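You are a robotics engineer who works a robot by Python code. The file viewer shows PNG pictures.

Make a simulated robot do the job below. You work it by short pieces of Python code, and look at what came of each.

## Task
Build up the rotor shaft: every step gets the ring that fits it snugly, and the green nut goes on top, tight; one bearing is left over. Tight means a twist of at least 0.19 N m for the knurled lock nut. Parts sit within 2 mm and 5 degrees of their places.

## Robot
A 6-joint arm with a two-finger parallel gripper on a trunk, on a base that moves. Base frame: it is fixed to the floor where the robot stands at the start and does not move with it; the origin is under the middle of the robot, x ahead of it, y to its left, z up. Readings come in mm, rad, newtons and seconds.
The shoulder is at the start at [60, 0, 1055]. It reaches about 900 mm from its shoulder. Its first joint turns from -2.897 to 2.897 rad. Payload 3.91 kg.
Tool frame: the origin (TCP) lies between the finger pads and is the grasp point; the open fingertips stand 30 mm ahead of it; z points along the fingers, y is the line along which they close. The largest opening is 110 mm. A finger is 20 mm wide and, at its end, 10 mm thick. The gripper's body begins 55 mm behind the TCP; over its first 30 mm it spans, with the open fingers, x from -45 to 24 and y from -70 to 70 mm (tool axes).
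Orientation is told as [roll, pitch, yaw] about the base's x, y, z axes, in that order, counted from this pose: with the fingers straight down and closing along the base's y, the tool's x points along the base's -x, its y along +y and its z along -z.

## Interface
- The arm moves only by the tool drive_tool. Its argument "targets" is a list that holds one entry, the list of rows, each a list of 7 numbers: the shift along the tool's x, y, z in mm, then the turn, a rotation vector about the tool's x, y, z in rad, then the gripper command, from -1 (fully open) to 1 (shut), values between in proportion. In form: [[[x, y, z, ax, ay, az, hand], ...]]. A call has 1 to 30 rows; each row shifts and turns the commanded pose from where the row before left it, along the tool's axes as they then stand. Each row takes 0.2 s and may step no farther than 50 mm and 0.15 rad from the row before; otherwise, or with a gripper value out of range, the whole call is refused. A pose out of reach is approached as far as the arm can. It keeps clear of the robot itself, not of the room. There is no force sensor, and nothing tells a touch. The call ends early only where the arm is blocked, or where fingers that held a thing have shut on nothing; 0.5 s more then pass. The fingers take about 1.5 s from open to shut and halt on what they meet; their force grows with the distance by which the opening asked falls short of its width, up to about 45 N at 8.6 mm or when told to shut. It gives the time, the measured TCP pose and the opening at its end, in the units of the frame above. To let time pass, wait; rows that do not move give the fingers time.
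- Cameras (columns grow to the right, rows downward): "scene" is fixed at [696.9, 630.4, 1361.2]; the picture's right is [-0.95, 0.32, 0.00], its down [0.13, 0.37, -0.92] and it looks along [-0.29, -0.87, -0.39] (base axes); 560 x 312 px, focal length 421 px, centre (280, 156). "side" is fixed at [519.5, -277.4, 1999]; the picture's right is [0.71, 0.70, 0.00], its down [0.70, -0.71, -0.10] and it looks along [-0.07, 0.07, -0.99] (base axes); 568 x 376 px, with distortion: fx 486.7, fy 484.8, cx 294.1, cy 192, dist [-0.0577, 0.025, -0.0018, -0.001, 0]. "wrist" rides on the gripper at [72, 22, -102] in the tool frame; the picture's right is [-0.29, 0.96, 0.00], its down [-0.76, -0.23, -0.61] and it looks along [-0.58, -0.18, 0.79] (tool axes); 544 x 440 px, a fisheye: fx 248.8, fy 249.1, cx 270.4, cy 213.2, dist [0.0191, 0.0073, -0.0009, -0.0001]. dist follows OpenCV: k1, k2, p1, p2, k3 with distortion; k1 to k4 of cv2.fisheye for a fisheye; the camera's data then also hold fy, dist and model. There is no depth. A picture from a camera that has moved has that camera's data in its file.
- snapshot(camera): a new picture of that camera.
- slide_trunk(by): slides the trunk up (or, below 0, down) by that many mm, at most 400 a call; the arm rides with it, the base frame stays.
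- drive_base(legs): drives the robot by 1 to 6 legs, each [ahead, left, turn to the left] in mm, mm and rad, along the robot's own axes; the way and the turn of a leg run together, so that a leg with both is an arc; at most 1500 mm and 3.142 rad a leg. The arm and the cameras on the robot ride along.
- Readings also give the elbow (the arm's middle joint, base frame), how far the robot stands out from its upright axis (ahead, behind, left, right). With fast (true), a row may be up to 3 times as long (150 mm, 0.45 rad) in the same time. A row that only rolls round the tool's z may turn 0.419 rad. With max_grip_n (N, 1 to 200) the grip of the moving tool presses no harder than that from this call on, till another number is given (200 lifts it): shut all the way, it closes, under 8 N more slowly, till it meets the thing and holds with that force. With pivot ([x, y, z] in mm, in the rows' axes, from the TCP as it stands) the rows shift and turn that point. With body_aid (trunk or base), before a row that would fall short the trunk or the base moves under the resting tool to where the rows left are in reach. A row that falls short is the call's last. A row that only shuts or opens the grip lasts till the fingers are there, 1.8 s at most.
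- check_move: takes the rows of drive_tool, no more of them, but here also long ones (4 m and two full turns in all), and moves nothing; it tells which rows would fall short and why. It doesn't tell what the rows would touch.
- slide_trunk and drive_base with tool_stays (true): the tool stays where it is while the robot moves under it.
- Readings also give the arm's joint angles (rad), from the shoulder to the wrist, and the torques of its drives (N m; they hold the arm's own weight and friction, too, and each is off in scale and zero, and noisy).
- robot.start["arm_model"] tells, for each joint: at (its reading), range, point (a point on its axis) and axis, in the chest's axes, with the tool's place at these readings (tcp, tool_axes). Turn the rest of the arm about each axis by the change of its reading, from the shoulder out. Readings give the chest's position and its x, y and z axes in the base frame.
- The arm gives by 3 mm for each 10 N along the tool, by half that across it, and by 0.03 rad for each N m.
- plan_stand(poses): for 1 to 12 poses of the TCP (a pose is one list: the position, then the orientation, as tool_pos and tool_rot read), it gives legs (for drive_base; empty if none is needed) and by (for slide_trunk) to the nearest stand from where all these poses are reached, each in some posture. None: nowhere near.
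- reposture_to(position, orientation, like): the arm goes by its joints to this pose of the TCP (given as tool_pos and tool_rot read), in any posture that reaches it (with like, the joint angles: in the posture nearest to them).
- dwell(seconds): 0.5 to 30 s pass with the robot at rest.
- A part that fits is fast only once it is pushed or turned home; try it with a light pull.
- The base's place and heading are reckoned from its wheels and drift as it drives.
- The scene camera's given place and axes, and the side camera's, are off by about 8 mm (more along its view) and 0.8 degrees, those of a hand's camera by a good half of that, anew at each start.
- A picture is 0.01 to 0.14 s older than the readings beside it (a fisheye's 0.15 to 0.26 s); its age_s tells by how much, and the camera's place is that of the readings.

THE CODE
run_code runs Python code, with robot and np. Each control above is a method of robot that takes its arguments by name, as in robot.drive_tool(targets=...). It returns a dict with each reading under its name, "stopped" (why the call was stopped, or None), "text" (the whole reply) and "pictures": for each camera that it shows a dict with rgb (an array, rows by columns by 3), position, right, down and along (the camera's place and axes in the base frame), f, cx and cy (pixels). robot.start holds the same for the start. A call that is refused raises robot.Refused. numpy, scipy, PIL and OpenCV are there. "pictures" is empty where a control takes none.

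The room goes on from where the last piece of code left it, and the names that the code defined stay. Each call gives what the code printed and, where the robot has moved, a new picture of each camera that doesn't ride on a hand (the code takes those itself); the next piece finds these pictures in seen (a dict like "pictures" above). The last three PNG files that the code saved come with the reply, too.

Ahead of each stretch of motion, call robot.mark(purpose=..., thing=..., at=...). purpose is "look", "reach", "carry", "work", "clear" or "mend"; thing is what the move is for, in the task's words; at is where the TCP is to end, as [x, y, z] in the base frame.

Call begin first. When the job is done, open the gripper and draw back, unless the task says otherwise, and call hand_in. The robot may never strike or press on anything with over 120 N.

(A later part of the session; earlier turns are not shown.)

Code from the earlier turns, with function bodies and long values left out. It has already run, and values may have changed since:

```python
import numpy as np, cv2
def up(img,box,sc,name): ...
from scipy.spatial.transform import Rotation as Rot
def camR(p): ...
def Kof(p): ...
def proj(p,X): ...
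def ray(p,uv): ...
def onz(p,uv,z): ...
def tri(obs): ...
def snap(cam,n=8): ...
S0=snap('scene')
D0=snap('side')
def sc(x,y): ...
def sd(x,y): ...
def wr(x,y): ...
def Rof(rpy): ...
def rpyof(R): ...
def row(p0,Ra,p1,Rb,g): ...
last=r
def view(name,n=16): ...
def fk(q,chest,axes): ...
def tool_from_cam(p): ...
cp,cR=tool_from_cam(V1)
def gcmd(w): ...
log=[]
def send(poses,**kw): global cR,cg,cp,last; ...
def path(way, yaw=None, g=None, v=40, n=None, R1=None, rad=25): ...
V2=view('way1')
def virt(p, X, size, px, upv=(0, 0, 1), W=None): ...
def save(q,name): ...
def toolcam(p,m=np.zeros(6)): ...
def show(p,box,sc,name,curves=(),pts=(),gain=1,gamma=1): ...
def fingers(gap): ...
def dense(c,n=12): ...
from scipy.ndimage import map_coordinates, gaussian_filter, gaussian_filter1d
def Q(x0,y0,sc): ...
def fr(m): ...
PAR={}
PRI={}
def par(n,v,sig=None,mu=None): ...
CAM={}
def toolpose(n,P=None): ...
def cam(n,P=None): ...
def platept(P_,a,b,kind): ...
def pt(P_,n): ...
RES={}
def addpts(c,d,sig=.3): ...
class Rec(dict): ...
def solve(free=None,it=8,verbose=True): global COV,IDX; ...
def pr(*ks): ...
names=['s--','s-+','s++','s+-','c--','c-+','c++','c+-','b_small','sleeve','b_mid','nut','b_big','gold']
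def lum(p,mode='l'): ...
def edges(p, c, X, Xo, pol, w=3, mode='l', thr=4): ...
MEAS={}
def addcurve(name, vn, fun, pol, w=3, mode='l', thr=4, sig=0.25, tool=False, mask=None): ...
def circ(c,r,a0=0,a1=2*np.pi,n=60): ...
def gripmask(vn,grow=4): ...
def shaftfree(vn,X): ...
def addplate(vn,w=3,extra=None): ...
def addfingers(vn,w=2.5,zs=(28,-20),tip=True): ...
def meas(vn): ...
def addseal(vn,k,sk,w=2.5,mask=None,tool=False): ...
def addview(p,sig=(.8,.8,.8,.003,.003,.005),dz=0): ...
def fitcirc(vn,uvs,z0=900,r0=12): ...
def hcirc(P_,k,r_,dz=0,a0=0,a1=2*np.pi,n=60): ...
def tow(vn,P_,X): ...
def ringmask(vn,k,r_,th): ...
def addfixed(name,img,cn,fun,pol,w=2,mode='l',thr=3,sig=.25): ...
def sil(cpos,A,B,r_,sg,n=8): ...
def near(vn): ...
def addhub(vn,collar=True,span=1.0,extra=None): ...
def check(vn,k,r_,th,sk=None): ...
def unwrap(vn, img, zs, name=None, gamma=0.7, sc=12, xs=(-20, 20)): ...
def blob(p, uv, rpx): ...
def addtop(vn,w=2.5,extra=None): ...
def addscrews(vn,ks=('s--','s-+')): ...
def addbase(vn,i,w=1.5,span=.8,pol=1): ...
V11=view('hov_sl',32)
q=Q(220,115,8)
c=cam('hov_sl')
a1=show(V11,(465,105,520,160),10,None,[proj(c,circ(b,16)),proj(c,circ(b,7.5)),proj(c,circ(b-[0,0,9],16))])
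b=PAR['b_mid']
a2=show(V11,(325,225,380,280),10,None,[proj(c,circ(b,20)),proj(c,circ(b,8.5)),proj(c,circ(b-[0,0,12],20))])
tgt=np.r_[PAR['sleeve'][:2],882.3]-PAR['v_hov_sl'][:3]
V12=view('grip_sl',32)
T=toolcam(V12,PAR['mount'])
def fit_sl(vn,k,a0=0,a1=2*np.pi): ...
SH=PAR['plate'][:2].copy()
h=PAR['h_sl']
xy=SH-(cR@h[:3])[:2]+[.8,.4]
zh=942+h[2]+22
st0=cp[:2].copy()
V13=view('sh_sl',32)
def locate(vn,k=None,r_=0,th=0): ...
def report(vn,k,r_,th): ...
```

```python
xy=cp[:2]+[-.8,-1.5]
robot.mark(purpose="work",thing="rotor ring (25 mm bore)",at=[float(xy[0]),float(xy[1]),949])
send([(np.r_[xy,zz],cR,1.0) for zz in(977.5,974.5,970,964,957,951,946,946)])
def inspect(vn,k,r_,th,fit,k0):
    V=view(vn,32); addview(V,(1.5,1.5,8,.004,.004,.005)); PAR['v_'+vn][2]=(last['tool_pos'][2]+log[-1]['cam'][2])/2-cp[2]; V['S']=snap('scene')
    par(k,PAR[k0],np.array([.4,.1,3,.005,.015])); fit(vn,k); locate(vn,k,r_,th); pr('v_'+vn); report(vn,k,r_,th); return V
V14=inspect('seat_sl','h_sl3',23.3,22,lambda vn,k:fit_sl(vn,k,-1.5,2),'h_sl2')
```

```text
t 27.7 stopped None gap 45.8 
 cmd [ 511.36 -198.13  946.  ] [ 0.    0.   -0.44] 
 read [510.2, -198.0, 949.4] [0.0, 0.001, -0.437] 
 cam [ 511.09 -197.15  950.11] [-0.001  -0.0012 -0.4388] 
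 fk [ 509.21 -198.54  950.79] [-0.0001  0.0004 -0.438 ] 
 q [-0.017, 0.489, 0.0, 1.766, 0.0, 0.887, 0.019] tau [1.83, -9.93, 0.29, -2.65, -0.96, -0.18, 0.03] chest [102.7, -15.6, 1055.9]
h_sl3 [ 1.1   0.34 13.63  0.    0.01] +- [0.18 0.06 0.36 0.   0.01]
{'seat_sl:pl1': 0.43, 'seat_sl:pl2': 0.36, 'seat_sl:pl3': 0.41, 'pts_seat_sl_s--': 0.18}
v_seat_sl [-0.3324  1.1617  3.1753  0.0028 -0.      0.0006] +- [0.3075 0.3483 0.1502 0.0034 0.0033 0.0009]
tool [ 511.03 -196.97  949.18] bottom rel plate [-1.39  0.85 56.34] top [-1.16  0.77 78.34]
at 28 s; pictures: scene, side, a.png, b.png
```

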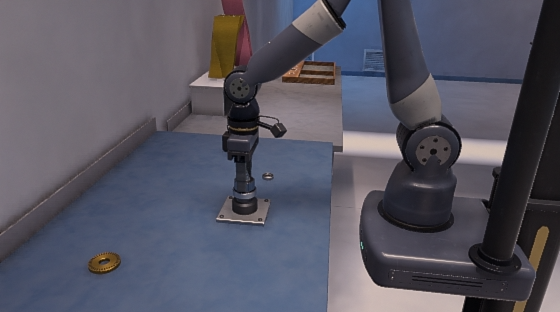

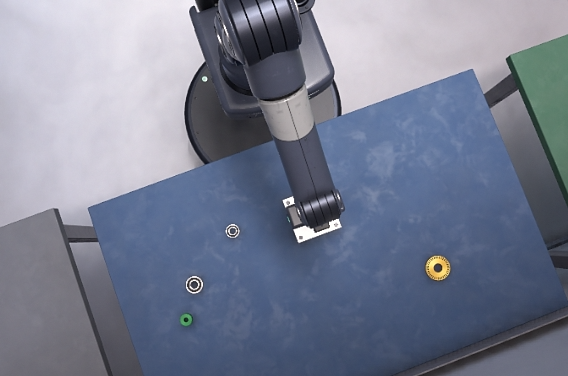

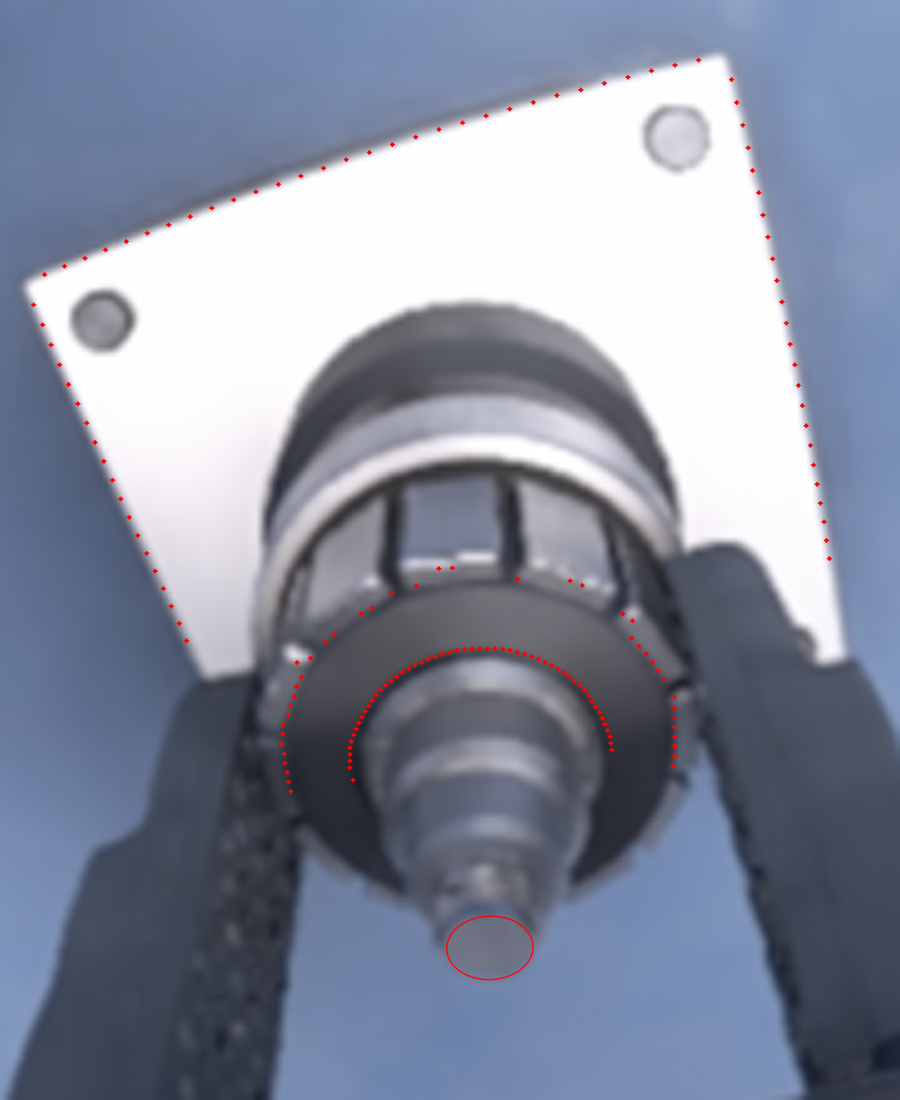

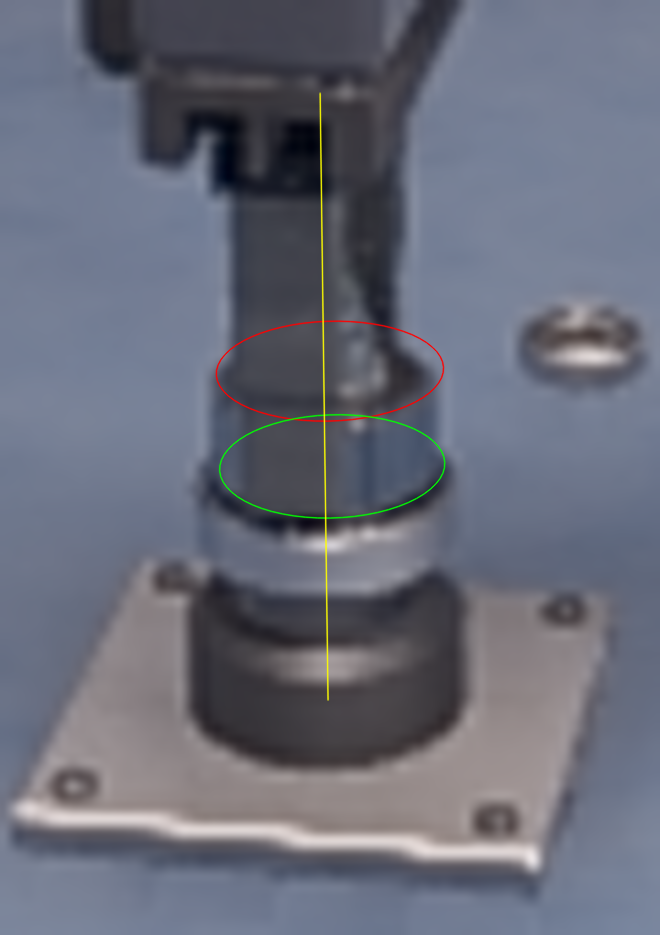

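```python
for k in('seat_sl:bore','seat_sl:core','sh_sl:bore'): RES.pop(k)
xy=cp[:2].copy(); g=gcmd(78)
robot.mark(purpose="clear",thing="rotor ring (25 mm bore)",at=[float(xy[0]),float(xy[1]),946])
send([(cp,cR,gcmd(60))])
V15=view('rel_sl',24); addview(V15,(1,1,1.5,.003,.003,.004))
gd=PAR['gold'][:2].copy()
robot.mark(purpose="reach",thing="gold disc (20 mm bore)",at=[float(gd[0]),float(gd[1]),879])
send(path([np.r_[xy,1018],np.r_[xy+(gd-xy)*.28,1018],np.r_[gd,935],np.r_[gd,900]],v=44,rad=24,g=g)+[(np.r_[gd,900],cR,g)])
V16=view('hov_gd',32); addview(V16,(1,1,1.2,.003,.003,.004)); V16['S']=snap('scene'); c=cam('hov_gd'); b=PAR['gold']
show(V16,(0,0,544,440),2,'a.png',[proj(c,circ(b,30))],proj(c,[pt(PAR,k) for k in names[:8]]))
show(V16,(215,115,335,235),8,'b.png',[proj(c,circ(b,30)),proj(c,circ(b,10)),proj(c,circ(b-[0,0,8],30)),proj(c,circ(b-[0,0,8],10))])
a1=show(V16['S'],(70,215,140,285),8,None,[proj(cam('scene'),tow('hov_gd',PAR,dense(f))) for f in fingers(78)],gamma=.7);a2=show(V16['S'],(210,155,280,225),8,None,gamma=.7); save(np.hstack([a1,a2]),'c.png')
```

```text
t 28.3 stopped None gap 59.7 
 cmd [ 511.36 -198.13  946.  ] [ 0.    0.   -0.44] 
 read [508.4, -198.9, 945.5] [-0.002, 0.003, -0.437] 
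 cam [ 510.14 -198.7   946.46] [-0.001  -0.0005 -0.4366] 
 fk [ 508.25 -200.45  945.54] [ 0.0004  0.001  -0.4393] 
 q [-0.014, 0.496, 0.0, 1.772, 0.0, 0.874, 0.017] tau [-0.35, -13.59, 0.32, -4.47, -0.01, -0.04, 0.05] chest [103.0, -16.7, 1055.0]
t 31.7 stopped None gap 78.1 
 cmd [810.83 -77.93 900.  ] [ 0.    0.   -0.44] 
 read [810.5, -76.7, 900.3] [-0.002, 0.003, -0.437] 
 cam [811.76 -78.33 900.97] [-0.0018  0.001  -0.4369] 
 fk [812.02 -77.65 899.58] [-0.      0.0007 -0.44  ] 
 q [-0.38, 1.222, 0.0, 0.565, 0.0, 1.354, 0.384] tau [-0.43, -25.09, 0.12, -6.47, 0.01, 0.03, 0.04] chest [105.5, -15.1, 1054.2]
at 32 s; pictures: scene, side, a.png, b.png, c.png
```

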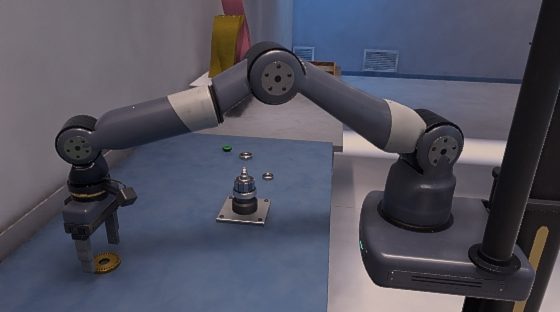

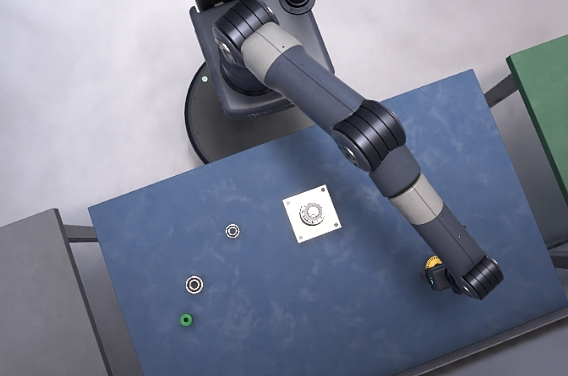

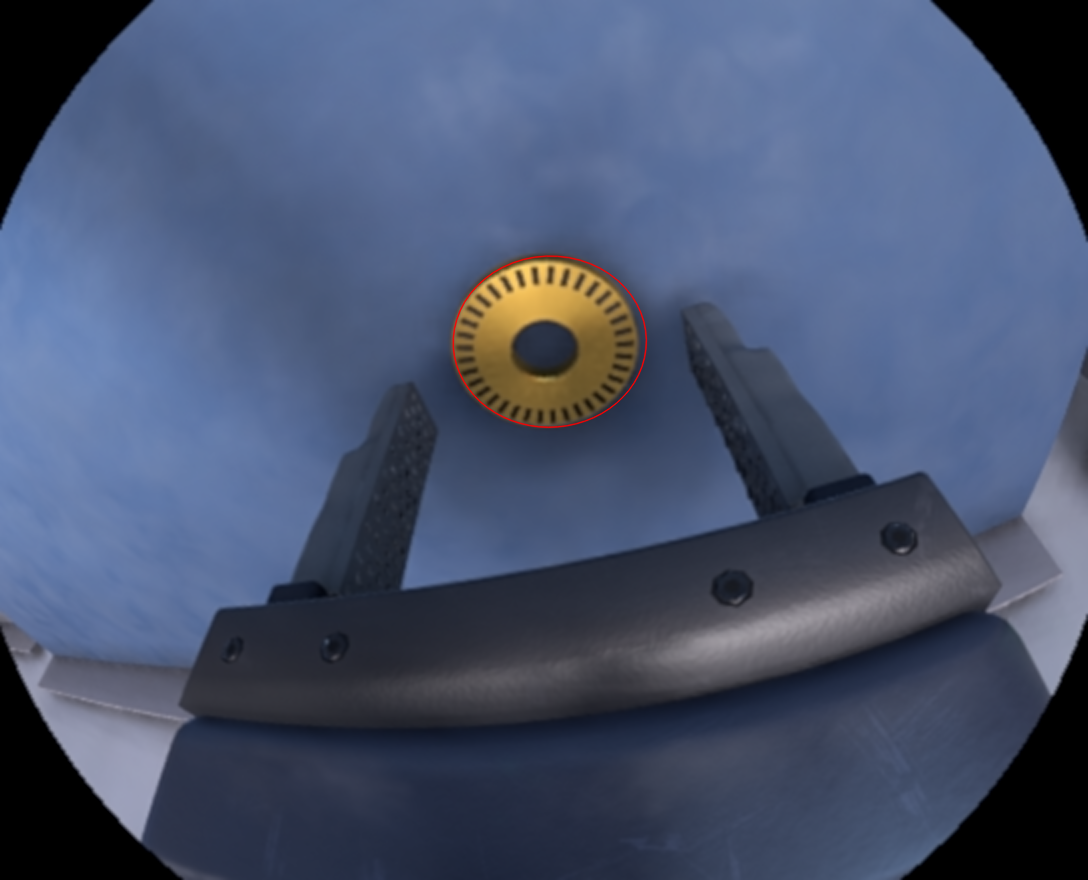

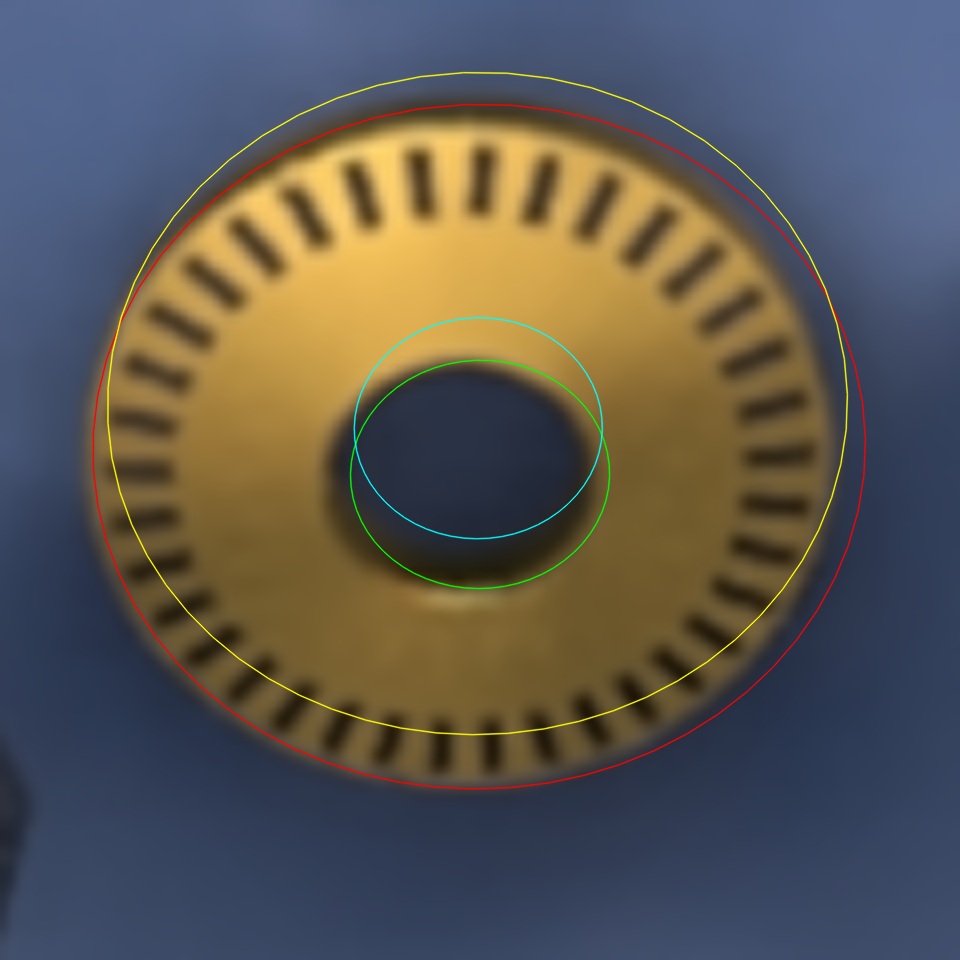

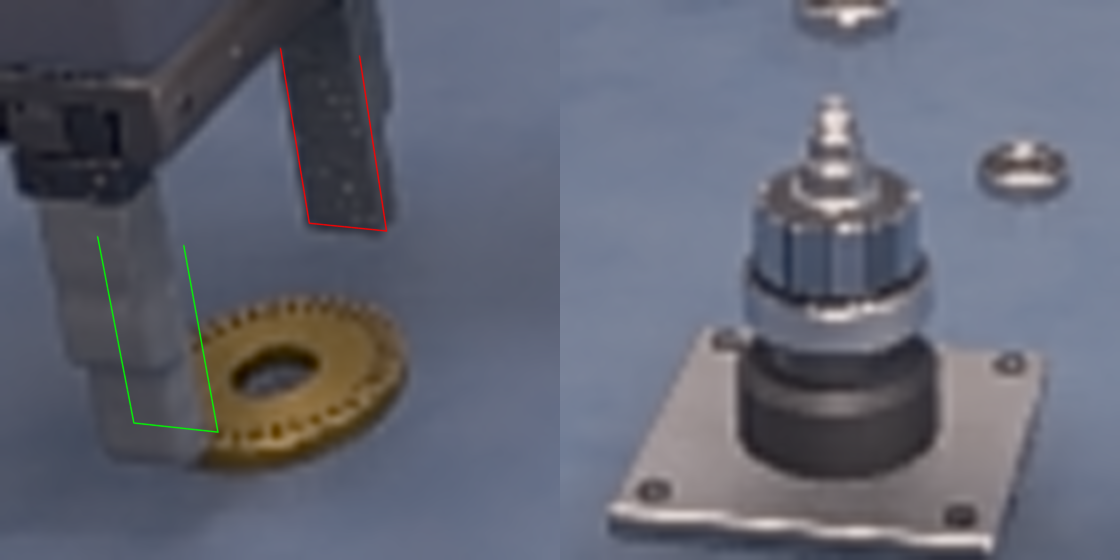

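```python
q=Q(215,115,8)
addpts('hov_gd',{'gold':q(460,477)},.7); solve(['v_hov_gd','gold'],verbose=False)
def marks(p,c,ringfun):
    # ringfun(r,a)-> 3D ; returns centroid pixels and angles of the dark marks
    rr=np.linspace(19.5,28.2,60); aa=np.linspace(0,2*np.pi,1440,endpoint=False); R_,A_=np.meshgrid(rr,aa)
    uv=proj(c,ringfun(R_.ravel(),A_.ravel())); I=map_coordinates(lum(p,'r'),[uv[:,1],uv[:,0]],order=3).reshape(R_.shape)
    prof=I[:,20:45].mean(1); ph=np.angle(np.sum(-np.log(prof)*np.exp(1j*36*aa)))/36
    out=[];an=ph+np.arange(36)*2*np.pi/36
    for a in an:
        ii=(int(round(a/2/np.pi*1440))+np.arange(-20,21)); B=I[ii%1440]; bg=np.linspace(B[:3].mean(0),B[-3:].mean(0),41); W=np.clip(1-B/bg-.12,0,None)
        out.append(proj(c,ringfun(np.array([(W*rr).sum()/W.sum()]),np.array([(W.sum(1)*ii).sum()/W.sum()/1440*2*np.pi])))[0])
    return np.array(out),ph
rf=lambda b:lambda r_,a:np.c_[b[0]+r_*np.cos(a),b[1]+r_*np.sin(a),b[2]+0*a]
par('gd_r',[24.5,29.3],1.5); A36=np.arange(36)*2*np.pi/36
for it in range(2):
    mk,ph=marks(V16,cam('hov_gd'),rf(PAR['gold'])); par('ph_hov_gd',ph,1); MEAS['hov_gd:mk']=mk
    RES['hov_gd:mk']=(lambda mk:lambda P_:((proj(cam('hov_gd',P_),rf(P_['gold'])(P_['gd_r'][0],A36+P_['ph_hov_gd'][0]))-mk)/.25).ravel())(mk)
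    addcurve('out','hov_gd',lambda P_,o:circ(P_['gold']-[0,0,.4],P_['gd_r'][1]+o,-.44-1.8,-.44+1.5),-1,2.5,'y',sig=.3)
    addfixed('D0:gd',D0,'side',lambda P_,o:circ(P_['gold']-[0,0,.4],P_['gd_r'][1]+o,.6-1.7,.6+1.7),-1,1.5,'y',sig=.3)
    addcurve('gdout','way1',lambda P_,o:circ(P_['gold']-[0,0,.4],P_['gd_r'][1]+o,-.3-1.6,-.3+1.6),-1,1.5,'y',sig=.3,mask=gripmask('way1',2))
    addfixed('S16:tip',V16['S'],'scene',lambda P_,o:tow('hov_gd',P_,np.linspace([-7,-39.4,30+o],[7,-39.4,30+o],8)),1,mode='b',sig=.35)
    addfixed('S16:back',V16['S'],'scene',lambda P_,o:tow('hov_gd',P_,np.linspace([-9.5-o,-39.4,26],[-9.5-o,-39.4,-10],12)),1,mode='b',sig=.35)
    solve(verbose=False)
print({k:round(float(np.sqrt(np.mean(f(PAR)**2))),2) for k,f in RES.items() if 'gd' in k or 'S16' in k})
pr('mount','plate','gold','gd_r','v_hov_gd','sleeve','b_small','b_mid','b_big','nut','v_scene')
c=cam('hov_gd');b=PAR['gold'];r_=PAR['gd_r'][1]
show(V16,(215,115,335,235),7,'a.png',[proj(c,circ(b,r_)),proj(c,circ(b,10.3)),proj(c,circ(b-[0,0,8],r_)),proj(c,circ(b-[0,0,8],10.3))],meas('hov_gd'),gamma=.7)
c=cam('scene'); a1=show(S0,(82,242,128,282),12,None,[proj(c,circ(b,r_)),proj(c,circ(b-[0,0,8],r_))],gamma=.7)
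c=cam('way1'); a2=show(V2,(335,226,381,266),12,None,[proj(c,circ(b,r_)),proj(c,circ(b-[0,0,8],r_))],gamma=.7); save(np.hstack([a1,a2]),'b.png')
```

```text
{'pts_hov_gd_gold': 1.16, 'hov_gd:mk': 0.28, 'hov_gd:out': 0.17, 'D0:gd': 0.12, 'way1:gdout': 0.19, 'S16:tip': 0.22, 'S16:back': 0.24}
mount [-1.7626 -3.7876 10.0587 -0.0055  0.005   0.0004] +- [0.2059 0.1285 0.2697 0.0006 0.0011 0.0009]
plate [ 511.31 -197.13  857.7    -0.43   54.36   43.87    1.95] +- [0.37 0.39 0.56 0.   0.1  0.09 0.1 ]
gold [810.89 -78.63 856.91] +- [0.7  0.54 0.81]
gd_r [24.74 29.05] +- [0.14 0.17]
v_hov_gd [0.8987 0.6507 0.2105 0.0006 0.0003 0.0003] +- [0.62   0.5489 0.6983 0.0023 0.0023 0.0039]
sleeve [ 328.27 -508.96  869.48] +- [0.64 0.79 0.7 ]
b_small [ 408.97 -357.44  857.03] +- [0.48 0.6  0.68]
b_mid [ 435.47 -507.73  859.87] +- [0.64 0.78 0.74]
b_big [655.75 -61.75 861.65] +- [0.44 0.41 0.58]
nut [ 479.28 -576.94  861.87] +- [0.71 1.2  0.91]
v_scene [ 3.8815 11.7411 -2.7856  0.0056  0.0186  0.0181] +- [2.3918 2.0171 2.6153 0.0026 0.0028 0.002 ]
at 32 s; pictures: a.png, b.png
```

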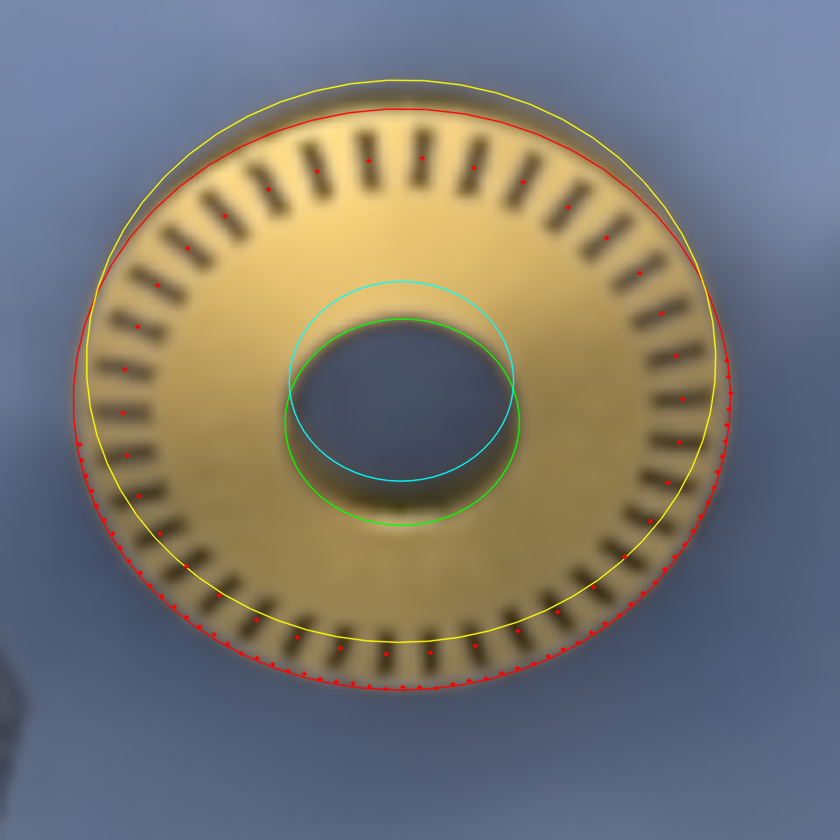

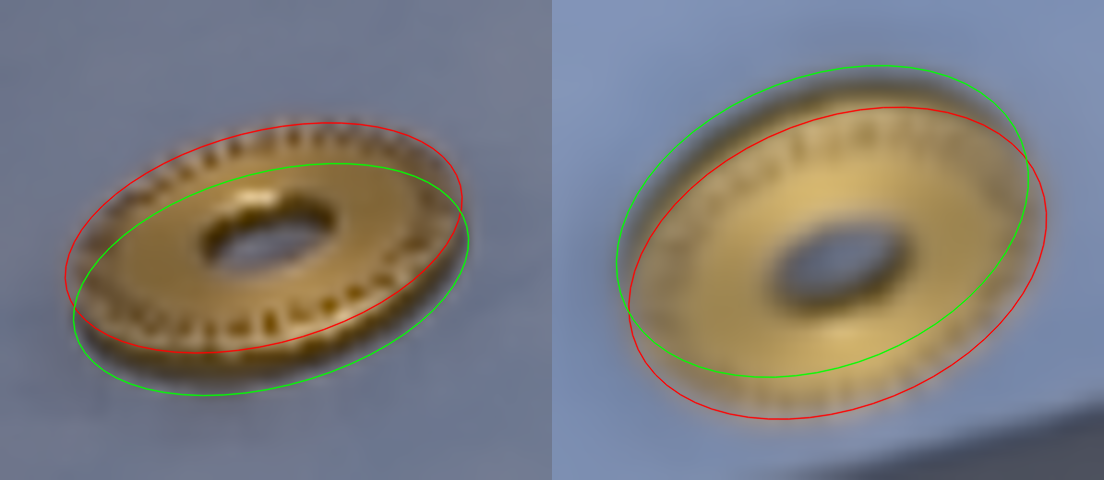

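```python
tgt=np.r_[PAR['gold'][:2],880.5]-PAR['v_hov_gd'][:3]
send(path([tgt],n=3)+[(tgt,cR,1.0)])
V17=view('grip_gd',32); addview(V17)
par('h_gd',[0,0,23.6,0,0],np.array([1.5,.2,1.5,.03,.03]))
def hrf(h): return lambda r_,a: np.c_[r_*np.cos(a),r_*np.sin(a),0*a]@Rot.from_rotvec([h[3],h[4],0]).as_matrix().T+h[:3]
def fit_gd(vn,k,hide=0):
    p=CAM[vn]
    for it in range(4):
        mk,ph=marks(p,toolcam(p,PAR['mount']),hrf(PAR[k])); par('ph_'+vn,ph,1); ok=np.abs(np.angle(np.exp(1j*(A36+ph-np.pi-.25))))>=hide; MEAS[vn+':mk']=mk[ok]
        RES[vn+':mk']=(lambda mk,ok:lambda P_:((proj(toolcam(p,P_['mount']),hrf(P_[k])(P_['gd_r'][0],A36+P_['ph_'+vn][0]))-mk)[ok]/.25).ravel())(mk,ok)
        solve([k,'ph_'+vn],verbose=it==3)
    print(k,PAR[k].round(3))
fit_gd('grip_gd','h_gd')
T=toolcam(V17,PAR['mount'])
show(V17,(200,130,370,260),6,'a.png',[proj(T,hcirc(PAR,'h_gd',r_)) for r_ in(10.3,29)],meas('grip_gd'),gamma=.7)
```

```text
t 33.6 stopped None gap 56.7 
 cmd [809.99 -79.28 880.29] [ 0.    0.   -0.44] 
 read [811.2, -79.8, 879.3] [0.0, 0.003, -0.437] 
 cam [811.49 -80.27 879.85] [ 0.0004  0.0019 -0.4386] 
 fk [810.58 -79.   879.68] [ 0.0018  0.0012 -0.4384] 
 q [-0.377, 1.244, 0.0, 0.583, 0.002, 1.314, 0.379] tau [-0.04, -23.04, 0.06, -5.32, 0.0, -0.25, -0.02] chest [105.2, -15.0, 1054.2]
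{'grip_gd:mk': 0.3}
h_gd [-0.149 -0.143 23.695  0.004  0.001]
at 34 s; pictures: scene, side, a.png
```

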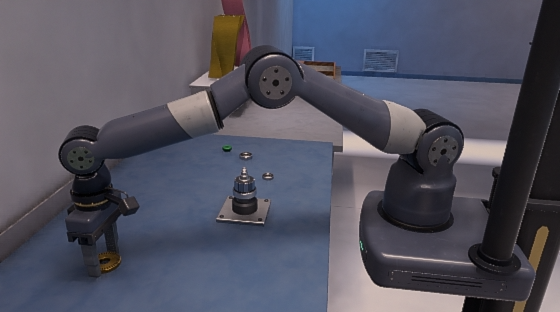

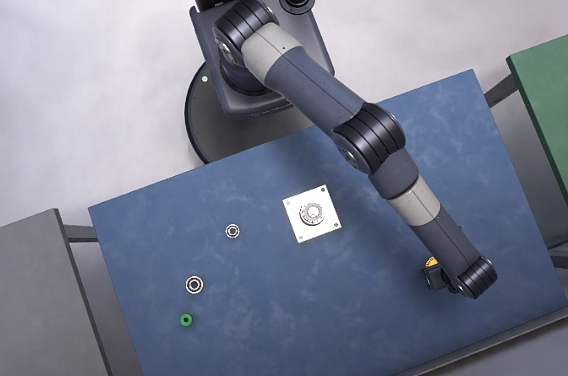

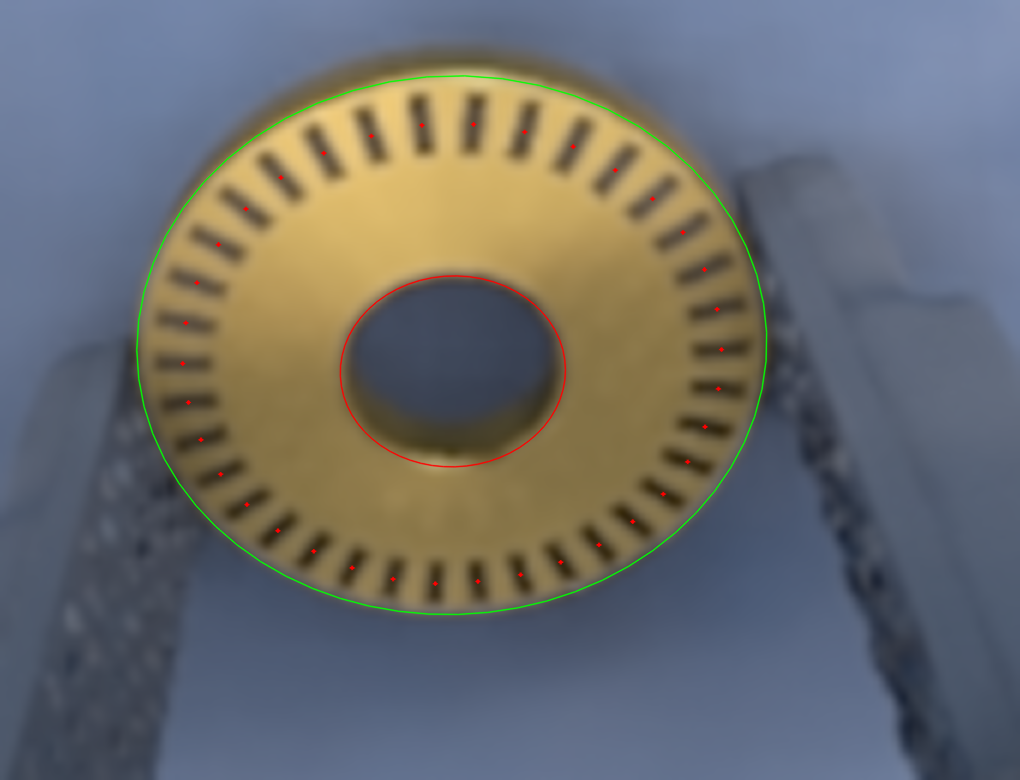

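```python
SH=PAR['plate'][:2].copy(); h=PAR['h_gd']; xy=SH-(cR@h[:3])[:2]+[.8,.4]; zh=PAR['plate'][2]+94.5+h[2]+7.3
print(xy,zh)
robot.mark(purpose="carry",thing="gold disc (20 mm bore)",at=[float(xy[0]),float(xy[1]),968])
st0=cp[:2].copy()
send(path([np.r_[st0,920],np.r_[xy+(st0-xy)*.28,1016],np.r_[xy,1016],np.r_[xy,zh]],v=42,rad=18)+[(np.r_[xy,zh],cR,1.0)])
V18=view('sh_gd',32); addview(V18,(1,1,1,.003,.003,.004)); V18['S']=snap('scene')
par('h_gd2',PAR['h_gd'],np.array([.5,.1,.7,.01,.03])); fit_gd('sh_gd','h_gd2')
locate('sh_gd','h_gd2',29,7.3); pr('v_sh_gd'); report('sh_gd','h_gd2',29,7.3)
```

```text
[ 512.0321778  -196.53978431] 983.191262773738
t 37.0 stopped None gap 56.7 
 cmd [ 512.03 -196.54  983.19] [ 0.    0.   -0.44] 
 read [510.1, -198.3, 981.3] [0.0, 0.003, -0.437] 
 cam [ 510.65 -197.68  980.94] [-0.0007  0.001  -0.438 ] 
 fk [ 511.02 -199.09  980.29] [ 0.0003  0.001  -0.438 ] 
 q [-0.017, 0.428, 0.0, 1.735, 0.0, 0.979, 0.019] tau [-0.72, -12.65, -0.05, -5.79, 0.02, -0.01, 0.02] chest [104.6, -16.2, 1054.3]
{'sh_gd:mk': 0.37}
h_gd2 [-0.125 -0.129 23.66   0.003  0.004]
{'sh_gd:pl1': 0.41, 'sh_gd:pl2': 0.43, 'sh_gd:pl3': 0.29, 'pts_sh_gd_s--': 0.33}
v_sh_gd [-1.868  -1.0784 -1.7264 -0.0007  0.001   0.001 ] +- [0.3319 0.354  0.1706 0.0027 0.0027 0.0011]
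tool [ 510.16 -197.62  981.46] bottom rel plate [-1.15 -0.68 92.81] top [ -1.11  -0.67 100.11]
at 37 s; pictures: scene, side, a.png, b.png
```

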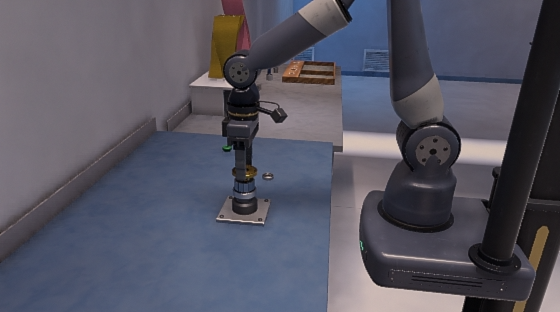

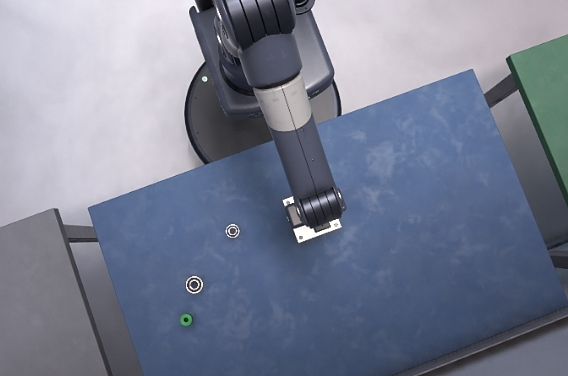

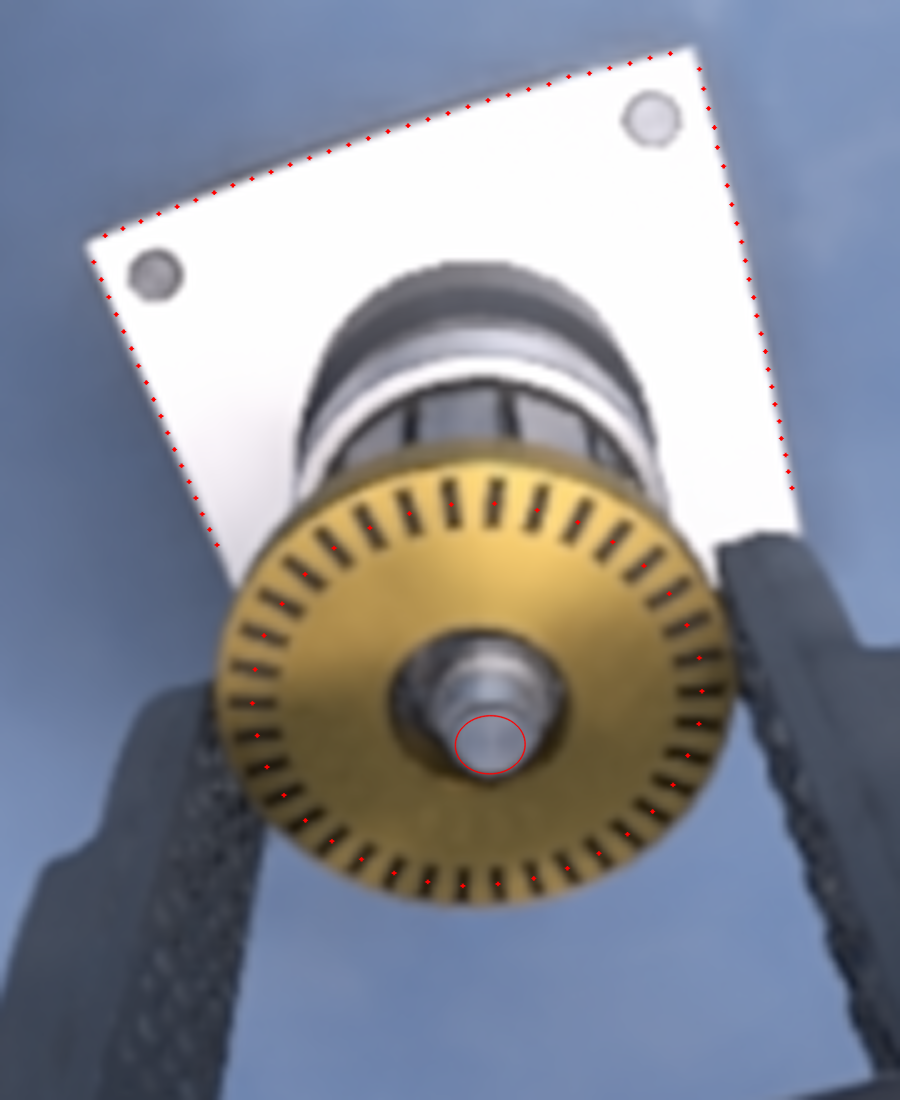

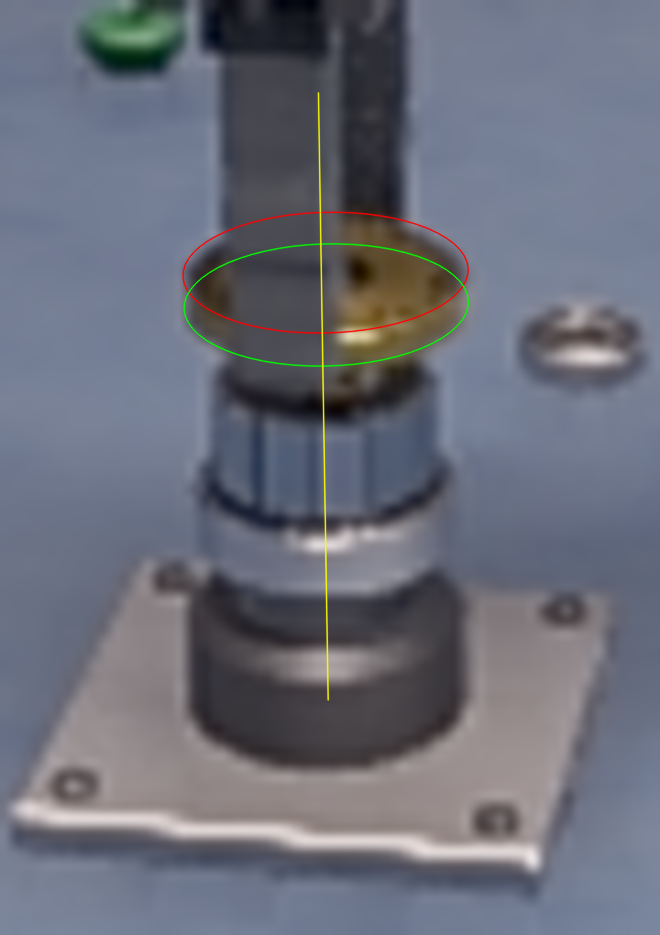

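```python
xy=cp[:2]+[1.05,.7]
robot.mark(purpose="work",thing="gold disc (20 mm bore)",at=[float(xy[0]),float(xy[1]),968])
send([(np.r_[xy,zz],cR,1.0) for zz in(982,979,974.5,969.5,965.5,965.5)])
V19=inspect('seat_gd','h_gd3',29,7.3,lambda vn,k:fit_gd(vn,k,.5),'h_gd2')
```

```text
t 38.3 stopped None gap 56.7 
 cmd [ 513.08 -195.84  965.5 ] [ 0.    0.   -0.44] 
 read [510.7, -197.2, 969.9] [-0.002, 0.003, -0.437] 
 cam [ 512.02 -197.45  970.07] [-0.0009  0.0007 -0.4369] 
 fk [ 510.26 -196.8   968.48] [-0.001   0.0033 -0.438 ] 
 q [-0.023, 0.454, 0.0, 1.745, -0.002, 0.946, 0.026] tau [-2.02, -7.6, 0.08, -2.98, 0.85, -0.39, -0.04] chest [102.6, -15.5, 1054.8]
{'seat_gd:mk': 0.39}
h_gd3 [-0.138 -0.151 23.685  0.002  0.002]
{'seat_gd:pl1': 0.4, 'seat_gd:pl2': 0.33, 'seat_gd:pl3': 0.35, 'pts_seat_gd_s--': 0.41}
v_seat_gd [-1.7027 -1.2786  3.2068  0.0011  0.0014  0.    ] +- [0.3833 0.4187 0.1723 0.0035 0.0034 0.001 ]
tool [ 511.38 -197.12  968.71] bottom rel plate [ 0.07 -0.16 80.03] top [ 0.1  -0.15 87.33]
at 38 s; pictures: scene, side, a.png, b.png
```

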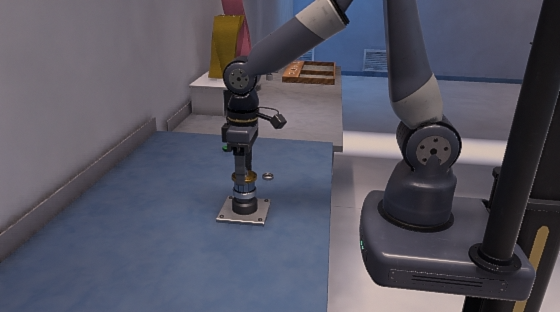

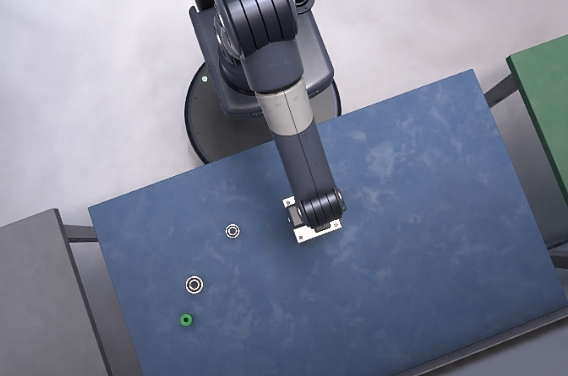

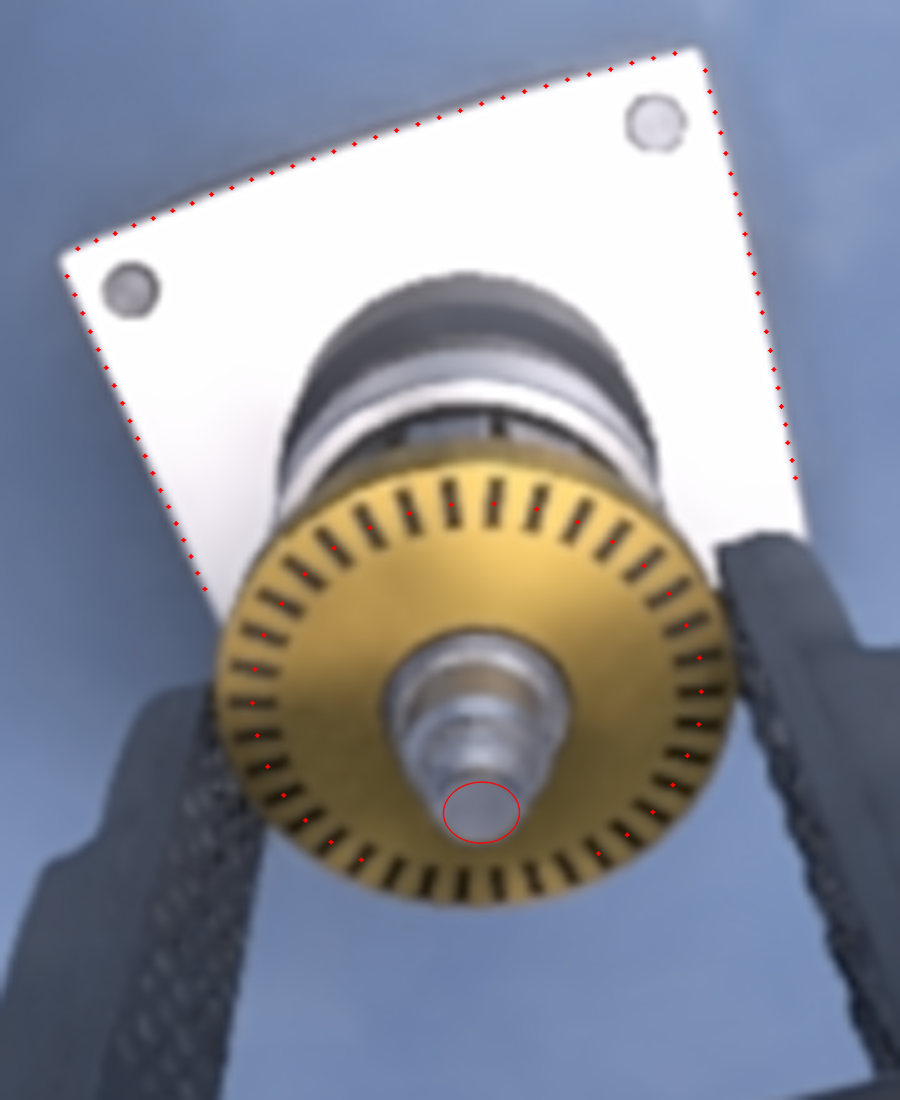

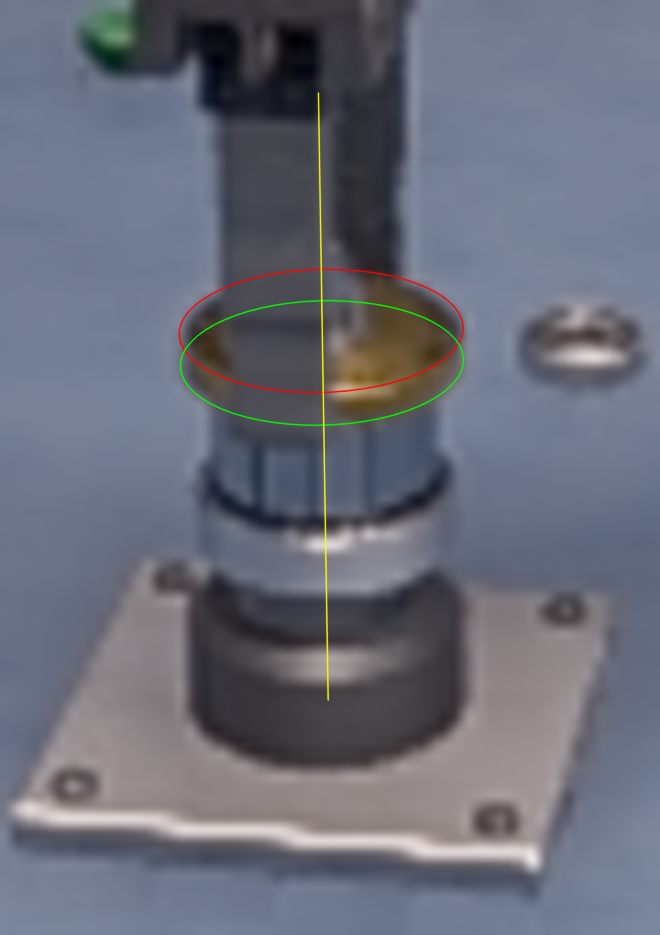

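```python
xy=cp[:2].copy(); g=gcmd(50)
robot.mark(purpose="clear",thing="gold disc (20 mm bore)",at=[float(xy[0]),float(xy[1]),966])
send([(cp,cR,gcmd(70))])
V20=view('rel_gd',24); addview(V20,(1,1,1.5,.003,.003,.004))
sm=PAR['b_small'][:2].copy()
robot.mark(purpose="reach",thing="small bearing (15 mm bore)",at=[float(sm[0]),float(sm[1]),880])
ps=path([np.r_[xy,1016],np.r_[xy+(sm-xy)*.45,1016],np.r_[sm,945],np.r_[sm,900]],v=40,rad=20)
ps=[(p_,R_,g if i>=2 else g_) for i,(p_,R_,g_) in enumerate(ps)]
send(ps+[(np.r_[sm,900],cR,g)])
V21=view('hov_sm',32); addview(V21,(1,1,1.2,.003,.003,.004)); V21['S']=snap('scene'); c=cam('hov_sm'); b=PAR['b_small']
show(V21,(0,0,544,440),2,'a.png',[proj(c,circ(b,16))],proj(c,[pt(PAR,k) for k in names[:8]+['b_mid','nut']]))
show(V21,(235,130,315,210),10,'b.png',[proj(c,circ(b,16)),proj(c,circ(b,7.5))])
```

```text
t 39.1 stopped None gap 70.3 
 cmd [ 513.08 -195.84  965.5 ] [ 0.    0.   -0.44] 
 read [513.3, -196.1, 962.9] [-0.002, 0.002, -0.438] 
 cam [ 512.89 -194.6   965.52] [-0.0028  0.0005 -0.4364] 
 fk [ 510.83 -196.39  964.49] [-0.0014  0.0039 -0.4387] 
 q [-0.024, 0.461, 0.0, 1.749, -0.002, 0.935, 0.028] tau [-0.22, -12.98, 0.18, -4.33, 0.05, -0.04, -0.05] chest [103.1, -15.6, 1054.8]
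t 41.5 stopped None gap 50.2 
 cmd [ 408.97 -357.44  900.  ] [ 0.    0.   -0.44] 
 read [409.3, -359.1, 898.3] [-0.002, 0.002, -0.438] 
 cam [ 410.23 -357.06  899.81] [-0.0016  0.0031 -0.4379] 
 fk [ 407.61 -357.89  898.26] [ 0.0004  0.0046 -0.4379] 
 q [0.463, 0.635, 0.0, 1.737, -0.003, 0.773, -0.459] tau [-0.96, -15.38, 0.07, -3.6, -0.07, -0.02, 0.06] chest [102.9, -16.1, 1054.9]
at 42 s; pictures: scene, side, a.png, b.png
```

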